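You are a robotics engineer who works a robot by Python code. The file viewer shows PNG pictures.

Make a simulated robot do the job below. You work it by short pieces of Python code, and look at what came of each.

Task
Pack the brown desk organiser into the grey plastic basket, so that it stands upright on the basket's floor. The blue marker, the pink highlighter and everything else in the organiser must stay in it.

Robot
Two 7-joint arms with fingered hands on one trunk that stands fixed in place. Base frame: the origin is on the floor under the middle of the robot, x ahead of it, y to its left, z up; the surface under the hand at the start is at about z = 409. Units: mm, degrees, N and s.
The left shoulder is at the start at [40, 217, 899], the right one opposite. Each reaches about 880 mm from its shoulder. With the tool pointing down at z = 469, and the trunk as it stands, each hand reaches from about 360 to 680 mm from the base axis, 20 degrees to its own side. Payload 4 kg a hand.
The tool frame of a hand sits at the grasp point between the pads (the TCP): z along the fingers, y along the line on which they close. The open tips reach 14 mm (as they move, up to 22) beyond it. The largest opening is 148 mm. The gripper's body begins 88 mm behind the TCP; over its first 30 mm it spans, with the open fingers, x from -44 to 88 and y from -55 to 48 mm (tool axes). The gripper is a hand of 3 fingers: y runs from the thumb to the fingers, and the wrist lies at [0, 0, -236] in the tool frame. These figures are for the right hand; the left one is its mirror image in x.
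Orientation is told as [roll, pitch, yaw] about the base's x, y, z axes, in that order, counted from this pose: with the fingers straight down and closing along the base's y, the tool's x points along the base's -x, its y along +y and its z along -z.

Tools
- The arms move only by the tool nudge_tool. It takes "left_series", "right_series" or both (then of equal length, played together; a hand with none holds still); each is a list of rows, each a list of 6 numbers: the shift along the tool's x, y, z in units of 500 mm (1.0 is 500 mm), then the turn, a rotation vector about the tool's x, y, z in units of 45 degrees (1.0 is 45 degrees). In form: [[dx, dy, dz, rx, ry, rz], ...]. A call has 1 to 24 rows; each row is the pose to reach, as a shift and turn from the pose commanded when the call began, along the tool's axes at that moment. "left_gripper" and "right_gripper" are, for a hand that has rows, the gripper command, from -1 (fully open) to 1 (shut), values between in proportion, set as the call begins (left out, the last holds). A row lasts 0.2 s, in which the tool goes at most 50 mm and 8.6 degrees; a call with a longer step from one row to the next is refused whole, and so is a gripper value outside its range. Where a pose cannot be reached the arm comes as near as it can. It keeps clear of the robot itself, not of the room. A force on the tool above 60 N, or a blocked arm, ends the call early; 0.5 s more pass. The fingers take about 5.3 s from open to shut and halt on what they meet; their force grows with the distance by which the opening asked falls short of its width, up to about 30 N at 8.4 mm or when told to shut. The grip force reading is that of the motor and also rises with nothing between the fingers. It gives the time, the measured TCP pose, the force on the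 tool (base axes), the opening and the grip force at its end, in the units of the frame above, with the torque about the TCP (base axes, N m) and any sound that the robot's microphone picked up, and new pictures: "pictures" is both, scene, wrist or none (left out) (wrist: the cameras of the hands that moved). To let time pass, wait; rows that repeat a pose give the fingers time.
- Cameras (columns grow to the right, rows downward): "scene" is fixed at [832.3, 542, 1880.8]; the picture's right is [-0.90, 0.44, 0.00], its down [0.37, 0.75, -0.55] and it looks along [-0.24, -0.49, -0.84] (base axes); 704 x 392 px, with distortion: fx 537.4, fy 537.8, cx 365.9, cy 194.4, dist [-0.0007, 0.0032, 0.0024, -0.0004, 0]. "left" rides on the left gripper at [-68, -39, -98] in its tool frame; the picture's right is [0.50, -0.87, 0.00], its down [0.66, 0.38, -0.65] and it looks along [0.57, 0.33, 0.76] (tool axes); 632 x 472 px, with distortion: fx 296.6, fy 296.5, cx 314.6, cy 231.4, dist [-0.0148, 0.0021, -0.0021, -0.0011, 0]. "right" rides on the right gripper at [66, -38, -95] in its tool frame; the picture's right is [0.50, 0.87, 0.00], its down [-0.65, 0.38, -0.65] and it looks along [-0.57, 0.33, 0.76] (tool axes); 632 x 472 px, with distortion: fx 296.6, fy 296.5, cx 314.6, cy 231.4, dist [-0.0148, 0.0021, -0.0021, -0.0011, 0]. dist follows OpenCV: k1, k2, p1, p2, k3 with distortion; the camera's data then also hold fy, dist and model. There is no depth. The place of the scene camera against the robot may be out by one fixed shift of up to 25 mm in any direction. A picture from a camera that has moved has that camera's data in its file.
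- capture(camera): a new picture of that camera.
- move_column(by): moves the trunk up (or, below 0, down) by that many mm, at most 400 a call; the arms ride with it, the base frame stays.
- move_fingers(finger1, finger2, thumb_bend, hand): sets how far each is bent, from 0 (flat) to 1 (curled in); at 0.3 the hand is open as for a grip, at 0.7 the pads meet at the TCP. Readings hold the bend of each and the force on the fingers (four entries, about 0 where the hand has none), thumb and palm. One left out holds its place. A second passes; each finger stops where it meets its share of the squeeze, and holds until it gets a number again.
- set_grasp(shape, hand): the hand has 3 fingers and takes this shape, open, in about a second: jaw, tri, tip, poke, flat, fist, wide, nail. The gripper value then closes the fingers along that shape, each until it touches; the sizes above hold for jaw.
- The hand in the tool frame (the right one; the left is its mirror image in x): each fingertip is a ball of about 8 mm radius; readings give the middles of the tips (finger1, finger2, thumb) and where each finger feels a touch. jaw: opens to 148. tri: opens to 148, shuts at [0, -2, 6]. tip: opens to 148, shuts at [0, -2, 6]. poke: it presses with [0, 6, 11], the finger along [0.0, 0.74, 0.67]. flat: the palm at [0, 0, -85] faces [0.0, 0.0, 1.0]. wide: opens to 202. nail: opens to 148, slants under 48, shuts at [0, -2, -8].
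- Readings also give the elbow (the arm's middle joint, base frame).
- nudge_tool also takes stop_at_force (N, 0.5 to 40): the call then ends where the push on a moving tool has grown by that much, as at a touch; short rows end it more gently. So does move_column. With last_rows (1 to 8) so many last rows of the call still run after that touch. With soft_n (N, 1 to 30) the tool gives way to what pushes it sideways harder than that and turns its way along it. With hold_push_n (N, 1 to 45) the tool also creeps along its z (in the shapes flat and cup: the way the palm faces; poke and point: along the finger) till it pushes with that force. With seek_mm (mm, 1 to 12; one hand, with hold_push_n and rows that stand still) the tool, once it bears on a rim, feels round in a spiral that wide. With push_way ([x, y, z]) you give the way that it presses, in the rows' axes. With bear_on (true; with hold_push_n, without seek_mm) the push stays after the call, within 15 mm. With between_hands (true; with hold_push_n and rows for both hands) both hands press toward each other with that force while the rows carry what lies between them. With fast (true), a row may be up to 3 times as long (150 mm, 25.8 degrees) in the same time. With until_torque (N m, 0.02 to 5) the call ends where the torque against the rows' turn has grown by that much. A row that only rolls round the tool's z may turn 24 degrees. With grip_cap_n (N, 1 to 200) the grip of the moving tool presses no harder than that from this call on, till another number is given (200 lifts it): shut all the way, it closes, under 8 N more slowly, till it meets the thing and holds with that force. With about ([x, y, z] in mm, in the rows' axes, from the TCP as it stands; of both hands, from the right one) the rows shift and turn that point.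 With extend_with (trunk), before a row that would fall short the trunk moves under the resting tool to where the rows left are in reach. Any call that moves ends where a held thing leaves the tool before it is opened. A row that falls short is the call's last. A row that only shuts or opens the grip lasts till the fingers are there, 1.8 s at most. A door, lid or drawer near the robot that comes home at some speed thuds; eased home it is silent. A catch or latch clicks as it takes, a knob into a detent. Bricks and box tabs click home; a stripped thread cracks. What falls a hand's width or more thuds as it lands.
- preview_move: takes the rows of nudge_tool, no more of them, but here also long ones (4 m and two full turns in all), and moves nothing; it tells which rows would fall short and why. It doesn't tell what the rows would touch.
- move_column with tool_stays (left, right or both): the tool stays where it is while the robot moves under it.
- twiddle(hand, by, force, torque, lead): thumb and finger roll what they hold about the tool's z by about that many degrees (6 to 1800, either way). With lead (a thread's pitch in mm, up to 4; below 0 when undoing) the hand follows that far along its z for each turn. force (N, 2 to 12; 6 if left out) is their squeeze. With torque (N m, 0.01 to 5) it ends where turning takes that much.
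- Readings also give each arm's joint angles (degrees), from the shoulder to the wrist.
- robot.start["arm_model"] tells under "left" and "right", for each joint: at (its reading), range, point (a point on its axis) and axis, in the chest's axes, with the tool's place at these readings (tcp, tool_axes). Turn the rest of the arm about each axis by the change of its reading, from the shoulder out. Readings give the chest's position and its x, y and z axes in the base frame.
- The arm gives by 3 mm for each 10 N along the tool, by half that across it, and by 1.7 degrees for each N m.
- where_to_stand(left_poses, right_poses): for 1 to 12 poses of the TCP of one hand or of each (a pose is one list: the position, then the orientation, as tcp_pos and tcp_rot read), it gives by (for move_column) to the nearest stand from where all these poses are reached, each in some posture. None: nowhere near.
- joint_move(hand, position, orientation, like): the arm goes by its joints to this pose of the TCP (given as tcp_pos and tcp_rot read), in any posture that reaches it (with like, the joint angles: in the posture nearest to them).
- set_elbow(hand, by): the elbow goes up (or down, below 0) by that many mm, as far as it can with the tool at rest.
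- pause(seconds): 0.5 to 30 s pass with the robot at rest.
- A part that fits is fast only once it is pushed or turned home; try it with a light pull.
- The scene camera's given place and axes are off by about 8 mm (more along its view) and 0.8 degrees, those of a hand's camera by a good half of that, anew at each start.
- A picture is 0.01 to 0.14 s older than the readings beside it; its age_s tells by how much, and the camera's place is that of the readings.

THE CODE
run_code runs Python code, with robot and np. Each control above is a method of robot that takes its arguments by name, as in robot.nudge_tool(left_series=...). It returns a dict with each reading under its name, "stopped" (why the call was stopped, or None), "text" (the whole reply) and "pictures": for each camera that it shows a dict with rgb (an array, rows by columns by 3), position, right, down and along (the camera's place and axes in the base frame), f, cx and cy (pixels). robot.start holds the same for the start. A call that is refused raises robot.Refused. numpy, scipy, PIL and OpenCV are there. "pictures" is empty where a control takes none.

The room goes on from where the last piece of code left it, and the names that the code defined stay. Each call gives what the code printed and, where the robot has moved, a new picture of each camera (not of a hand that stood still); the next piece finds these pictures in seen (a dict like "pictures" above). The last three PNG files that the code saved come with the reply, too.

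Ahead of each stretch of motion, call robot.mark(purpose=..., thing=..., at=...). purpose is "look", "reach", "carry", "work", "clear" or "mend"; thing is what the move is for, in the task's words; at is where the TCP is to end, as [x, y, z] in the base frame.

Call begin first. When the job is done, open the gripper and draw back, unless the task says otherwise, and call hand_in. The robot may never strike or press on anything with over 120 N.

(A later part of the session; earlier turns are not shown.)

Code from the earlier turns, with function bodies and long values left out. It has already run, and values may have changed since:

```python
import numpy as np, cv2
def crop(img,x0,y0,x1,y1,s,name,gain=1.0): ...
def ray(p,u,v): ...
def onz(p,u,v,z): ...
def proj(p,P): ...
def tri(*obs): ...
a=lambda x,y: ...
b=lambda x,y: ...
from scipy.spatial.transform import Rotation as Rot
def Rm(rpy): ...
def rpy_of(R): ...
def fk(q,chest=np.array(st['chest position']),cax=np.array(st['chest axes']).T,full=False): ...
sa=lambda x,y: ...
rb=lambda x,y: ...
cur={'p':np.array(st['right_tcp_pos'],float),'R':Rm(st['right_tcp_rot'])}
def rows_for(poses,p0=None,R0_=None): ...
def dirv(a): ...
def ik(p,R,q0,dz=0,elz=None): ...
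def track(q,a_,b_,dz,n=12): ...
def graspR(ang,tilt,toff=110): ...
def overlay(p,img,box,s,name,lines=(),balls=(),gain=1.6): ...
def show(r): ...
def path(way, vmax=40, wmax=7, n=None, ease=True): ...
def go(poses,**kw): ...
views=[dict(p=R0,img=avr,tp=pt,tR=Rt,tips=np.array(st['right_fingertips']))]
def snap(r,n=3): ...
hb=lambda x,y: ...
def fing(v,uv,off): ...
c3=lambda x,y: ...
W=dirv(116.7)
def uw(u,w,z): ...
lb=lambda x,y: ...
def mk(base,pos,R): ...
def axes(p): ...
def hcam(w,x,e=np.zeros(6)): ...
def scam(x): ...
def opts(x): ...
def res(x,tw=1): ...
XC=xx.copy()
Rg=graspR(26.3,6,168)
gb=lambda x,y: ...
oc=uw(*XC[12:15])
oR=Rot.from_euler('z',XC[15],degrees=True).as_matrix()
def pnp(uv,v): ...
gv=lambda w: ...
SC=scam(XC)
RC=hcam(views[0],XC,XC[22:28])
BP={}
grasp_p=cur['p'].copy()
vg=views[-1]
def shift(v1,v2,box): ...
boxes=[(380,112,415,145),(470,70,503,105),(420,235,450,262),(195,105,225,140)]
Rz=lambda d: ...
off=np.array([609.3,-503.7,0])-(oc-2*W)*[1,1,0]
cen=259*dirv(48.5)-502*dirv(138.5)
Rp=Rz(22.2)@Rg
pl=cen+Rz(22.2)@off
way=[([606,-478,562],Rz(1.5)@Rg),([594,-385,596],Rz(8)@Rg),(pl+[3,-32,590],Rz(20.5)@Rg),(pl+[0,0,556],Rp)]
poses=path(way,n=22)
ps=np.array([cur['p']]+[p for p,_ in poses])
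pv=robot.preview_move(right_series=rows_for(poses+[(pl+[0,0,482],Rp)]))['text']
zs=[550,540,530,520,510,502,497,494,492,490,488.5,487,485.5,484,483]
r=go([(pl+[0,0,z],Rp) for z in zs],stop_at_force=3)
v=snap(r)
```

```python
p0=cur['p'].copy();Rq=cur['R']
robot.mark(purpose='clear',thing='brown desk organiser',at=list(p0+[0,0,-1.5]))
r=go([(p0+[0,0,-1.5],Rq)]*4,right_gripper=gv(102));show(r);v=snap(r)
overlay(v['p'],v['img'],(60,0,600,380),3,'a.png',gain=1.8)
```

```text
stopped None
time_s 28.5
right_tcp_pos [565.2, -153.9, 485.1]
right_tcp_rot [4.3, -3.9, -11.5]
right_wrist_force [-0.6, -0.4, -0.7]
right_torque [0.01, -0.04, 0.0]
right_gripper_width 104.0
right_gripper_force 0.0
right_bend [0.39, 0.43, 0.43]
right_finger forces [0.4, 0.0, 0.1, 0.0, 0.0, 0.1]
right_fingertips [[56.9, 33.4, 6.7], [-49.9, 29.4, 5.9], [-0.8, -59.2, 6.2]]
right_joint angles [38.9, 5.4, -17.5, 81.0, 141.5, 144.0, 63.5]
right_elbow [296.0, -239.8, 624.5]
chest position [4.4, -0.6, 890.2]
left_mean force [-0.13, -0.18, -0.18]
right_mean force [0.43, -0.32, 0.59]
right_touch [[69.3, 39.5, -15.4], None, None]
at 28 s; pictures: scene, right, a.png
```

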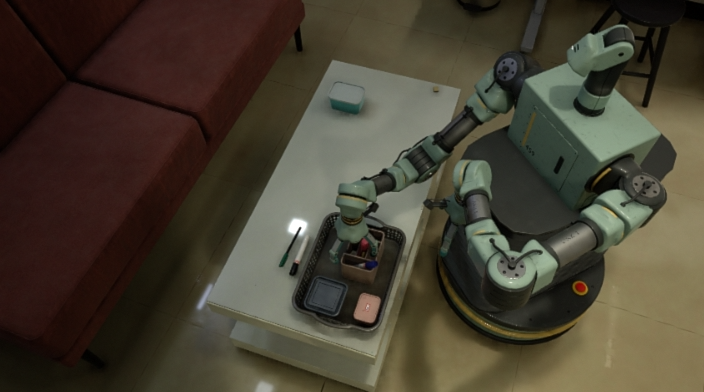

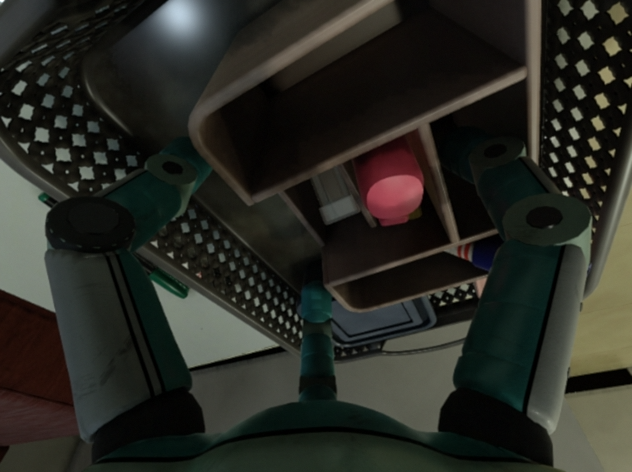

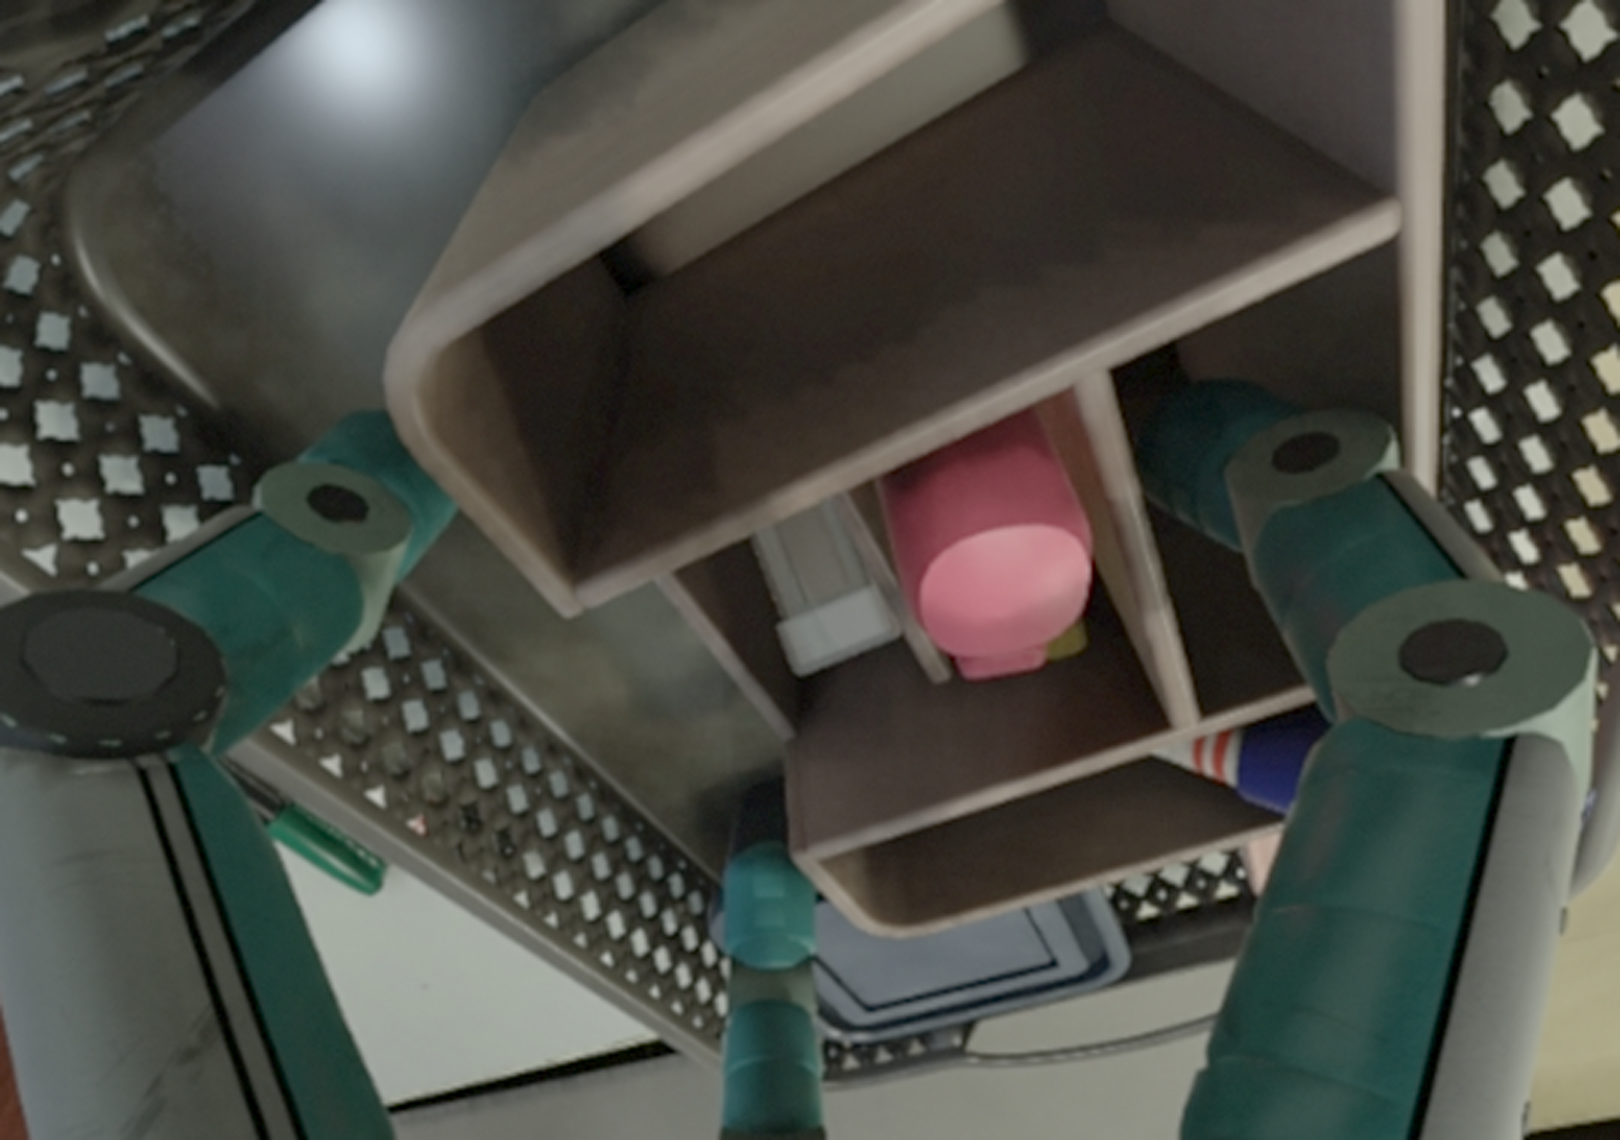

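```python
p1=cur['p']+2.5*dirv(-41.5);end=np.array([540,-330,620.])
robot.mark(purpose='clear',thing='brown desk organiser',at=list(end))
poses=[(p1+[0,0,z],Rq) for z in (2,7,14,23,34,47,58)]
pv=robot.preview_move(right_series=rows_for(poses+[(p1+[0,-55,100],Rq),(end,Rq)]))['text'];print(pv)
r=go(poses);show(r)
if not r['stopped'] and max(r['right_finger forces'])<0.4 and 'every row' in pv:
    r=go(path([(p1+[0,-55,100],Rq),(end,Rq)],vmax=32),right_gripper=-1);show(r)
v=snap(r)
sc=np.mean([robot.capture(camera='scene')['pictures']['scene']['rgb'] for i in range(3)],0)
crop(sc,250,130,430,350,5,'a.png',1.5)
crop(v['img'],0,0,632,472,2,'b.png',1.7)
```

```text
every row is in reach
right fingertips at the last pose, as now bent (base frame): [[491.0, -286.0, 611.0], [596.0, -312.0, 619.0], [529.0, -388.0, 608.0]]
stopped None
time_s 30.4
right_tcp_pos [565.1, -156.8, 544.7]
right_tcp_rot [4.1, -3.9, -11.6]
right_wrist_force [-1.0, -0.3, -0.1]
right_torque [-0.04, -0.02, 0.0]
right_gripper_width 100.8
right_gripper_force 0.1
right_bend [0.43, 0.43, 0.43]
right_finger forces [0.1, 0.0, 0.0, 0.0, 0.1, 0.1]
right_fingertips [[50.6, 29.2, 6.4], [-49.9, 29.4, 5.9], [-0.8, -59.2, 6.2]]
right_joint angles [45.2, 10.8, -24.7, 85.8, 141.2, 158.2, 60.7]
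right_elbow [314.3, -272.2, 658.2]
chest position [4.4, -0.8, 890.2]
stopped None
time_s 32.7
right_tcp_pos [539.4, -331.6, 618.9]
right_tcp_rot [4.3, -3.9, -11.6]
right_wrist_force [0.8, -0.6, -0.7]
right_torque [0.01, 0.0, 0.02]
right_gripper_width 147.9
right_gripper_force 0.1
right_bend [0.3, 0.3, 0.3]
right_finger forces [0.0, 0.1, 0.0, 0.0, 0.0, 0.0]
right_fingertips [[71.8, 41.7, 5.9], [-70.6, 40.7, 6.0], [-0.2, -81.9, 6.1]]
right_joint angles [49.8, 36.0, -23.6, 91.8, 157.8, 165.4, 50.9]
right_elbow [287.7, -423.4, 717.0]
chest position [4.4, -1.3, 889.6]
at 33 s; pictures: scene, right, a.png, b.png
```

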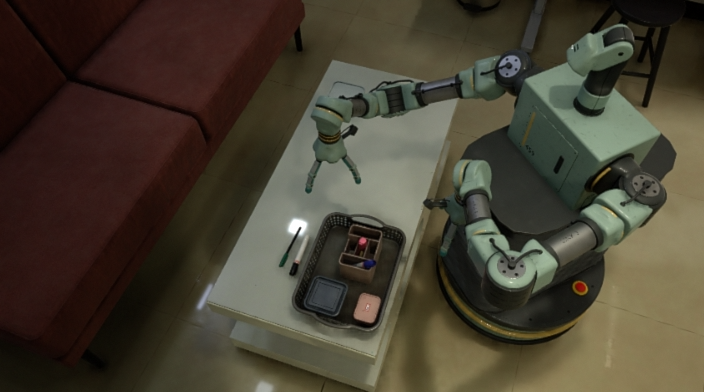

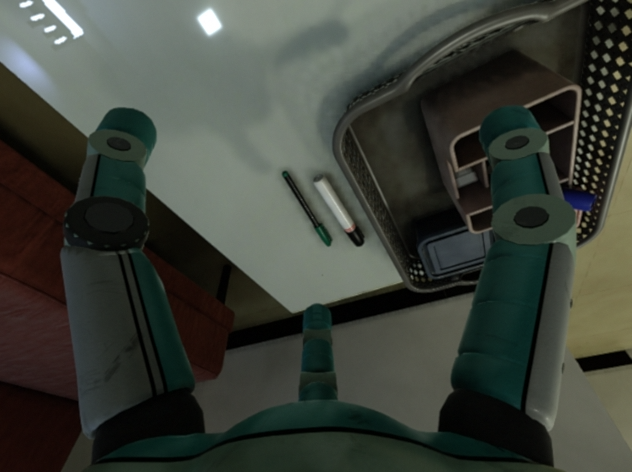

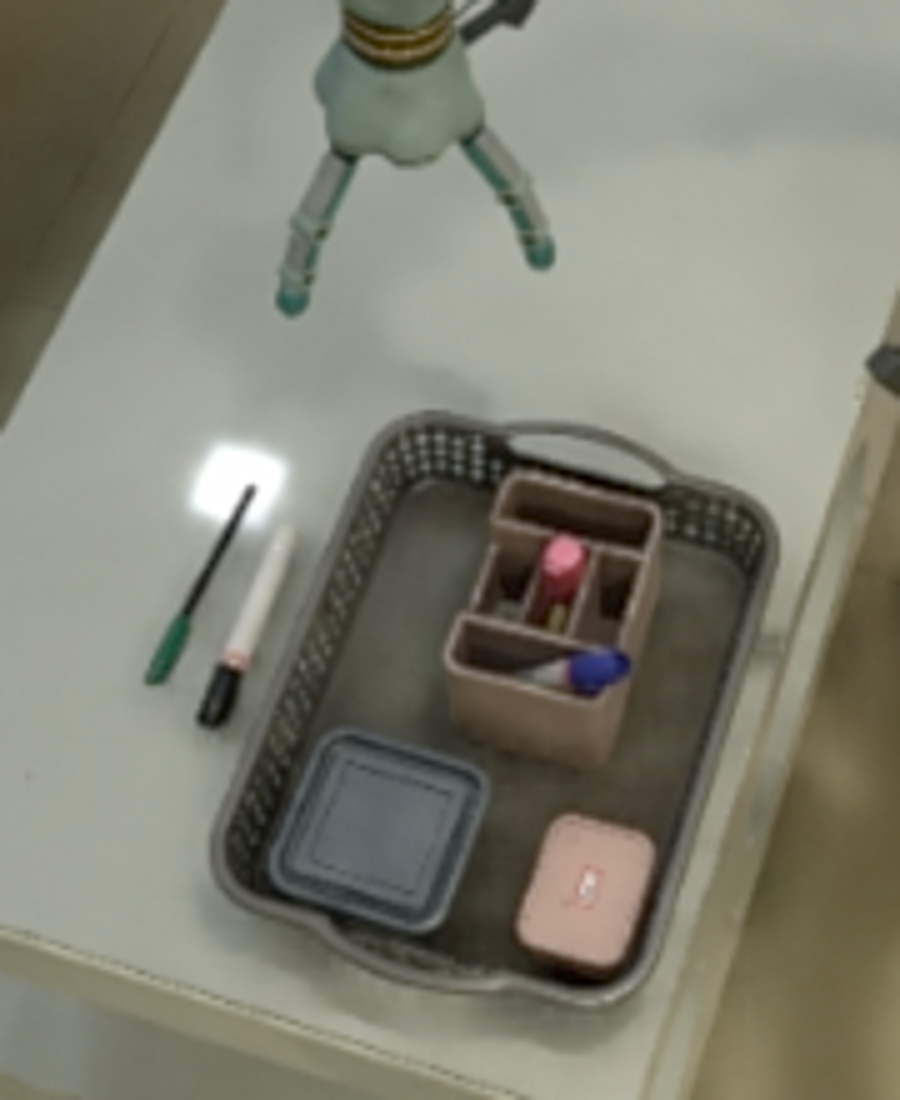

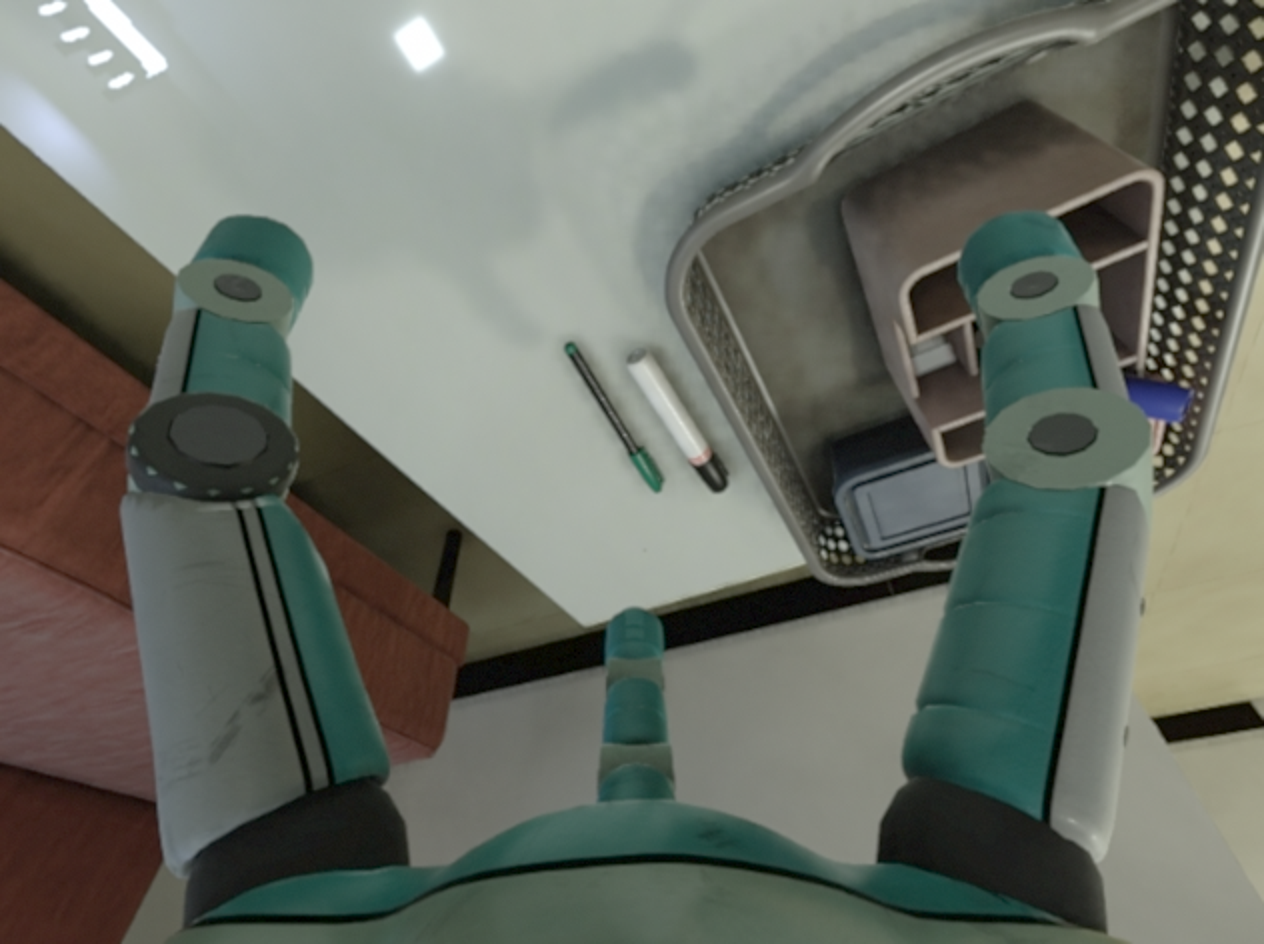

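Request:
hand_in()

```text
Handed in.
```

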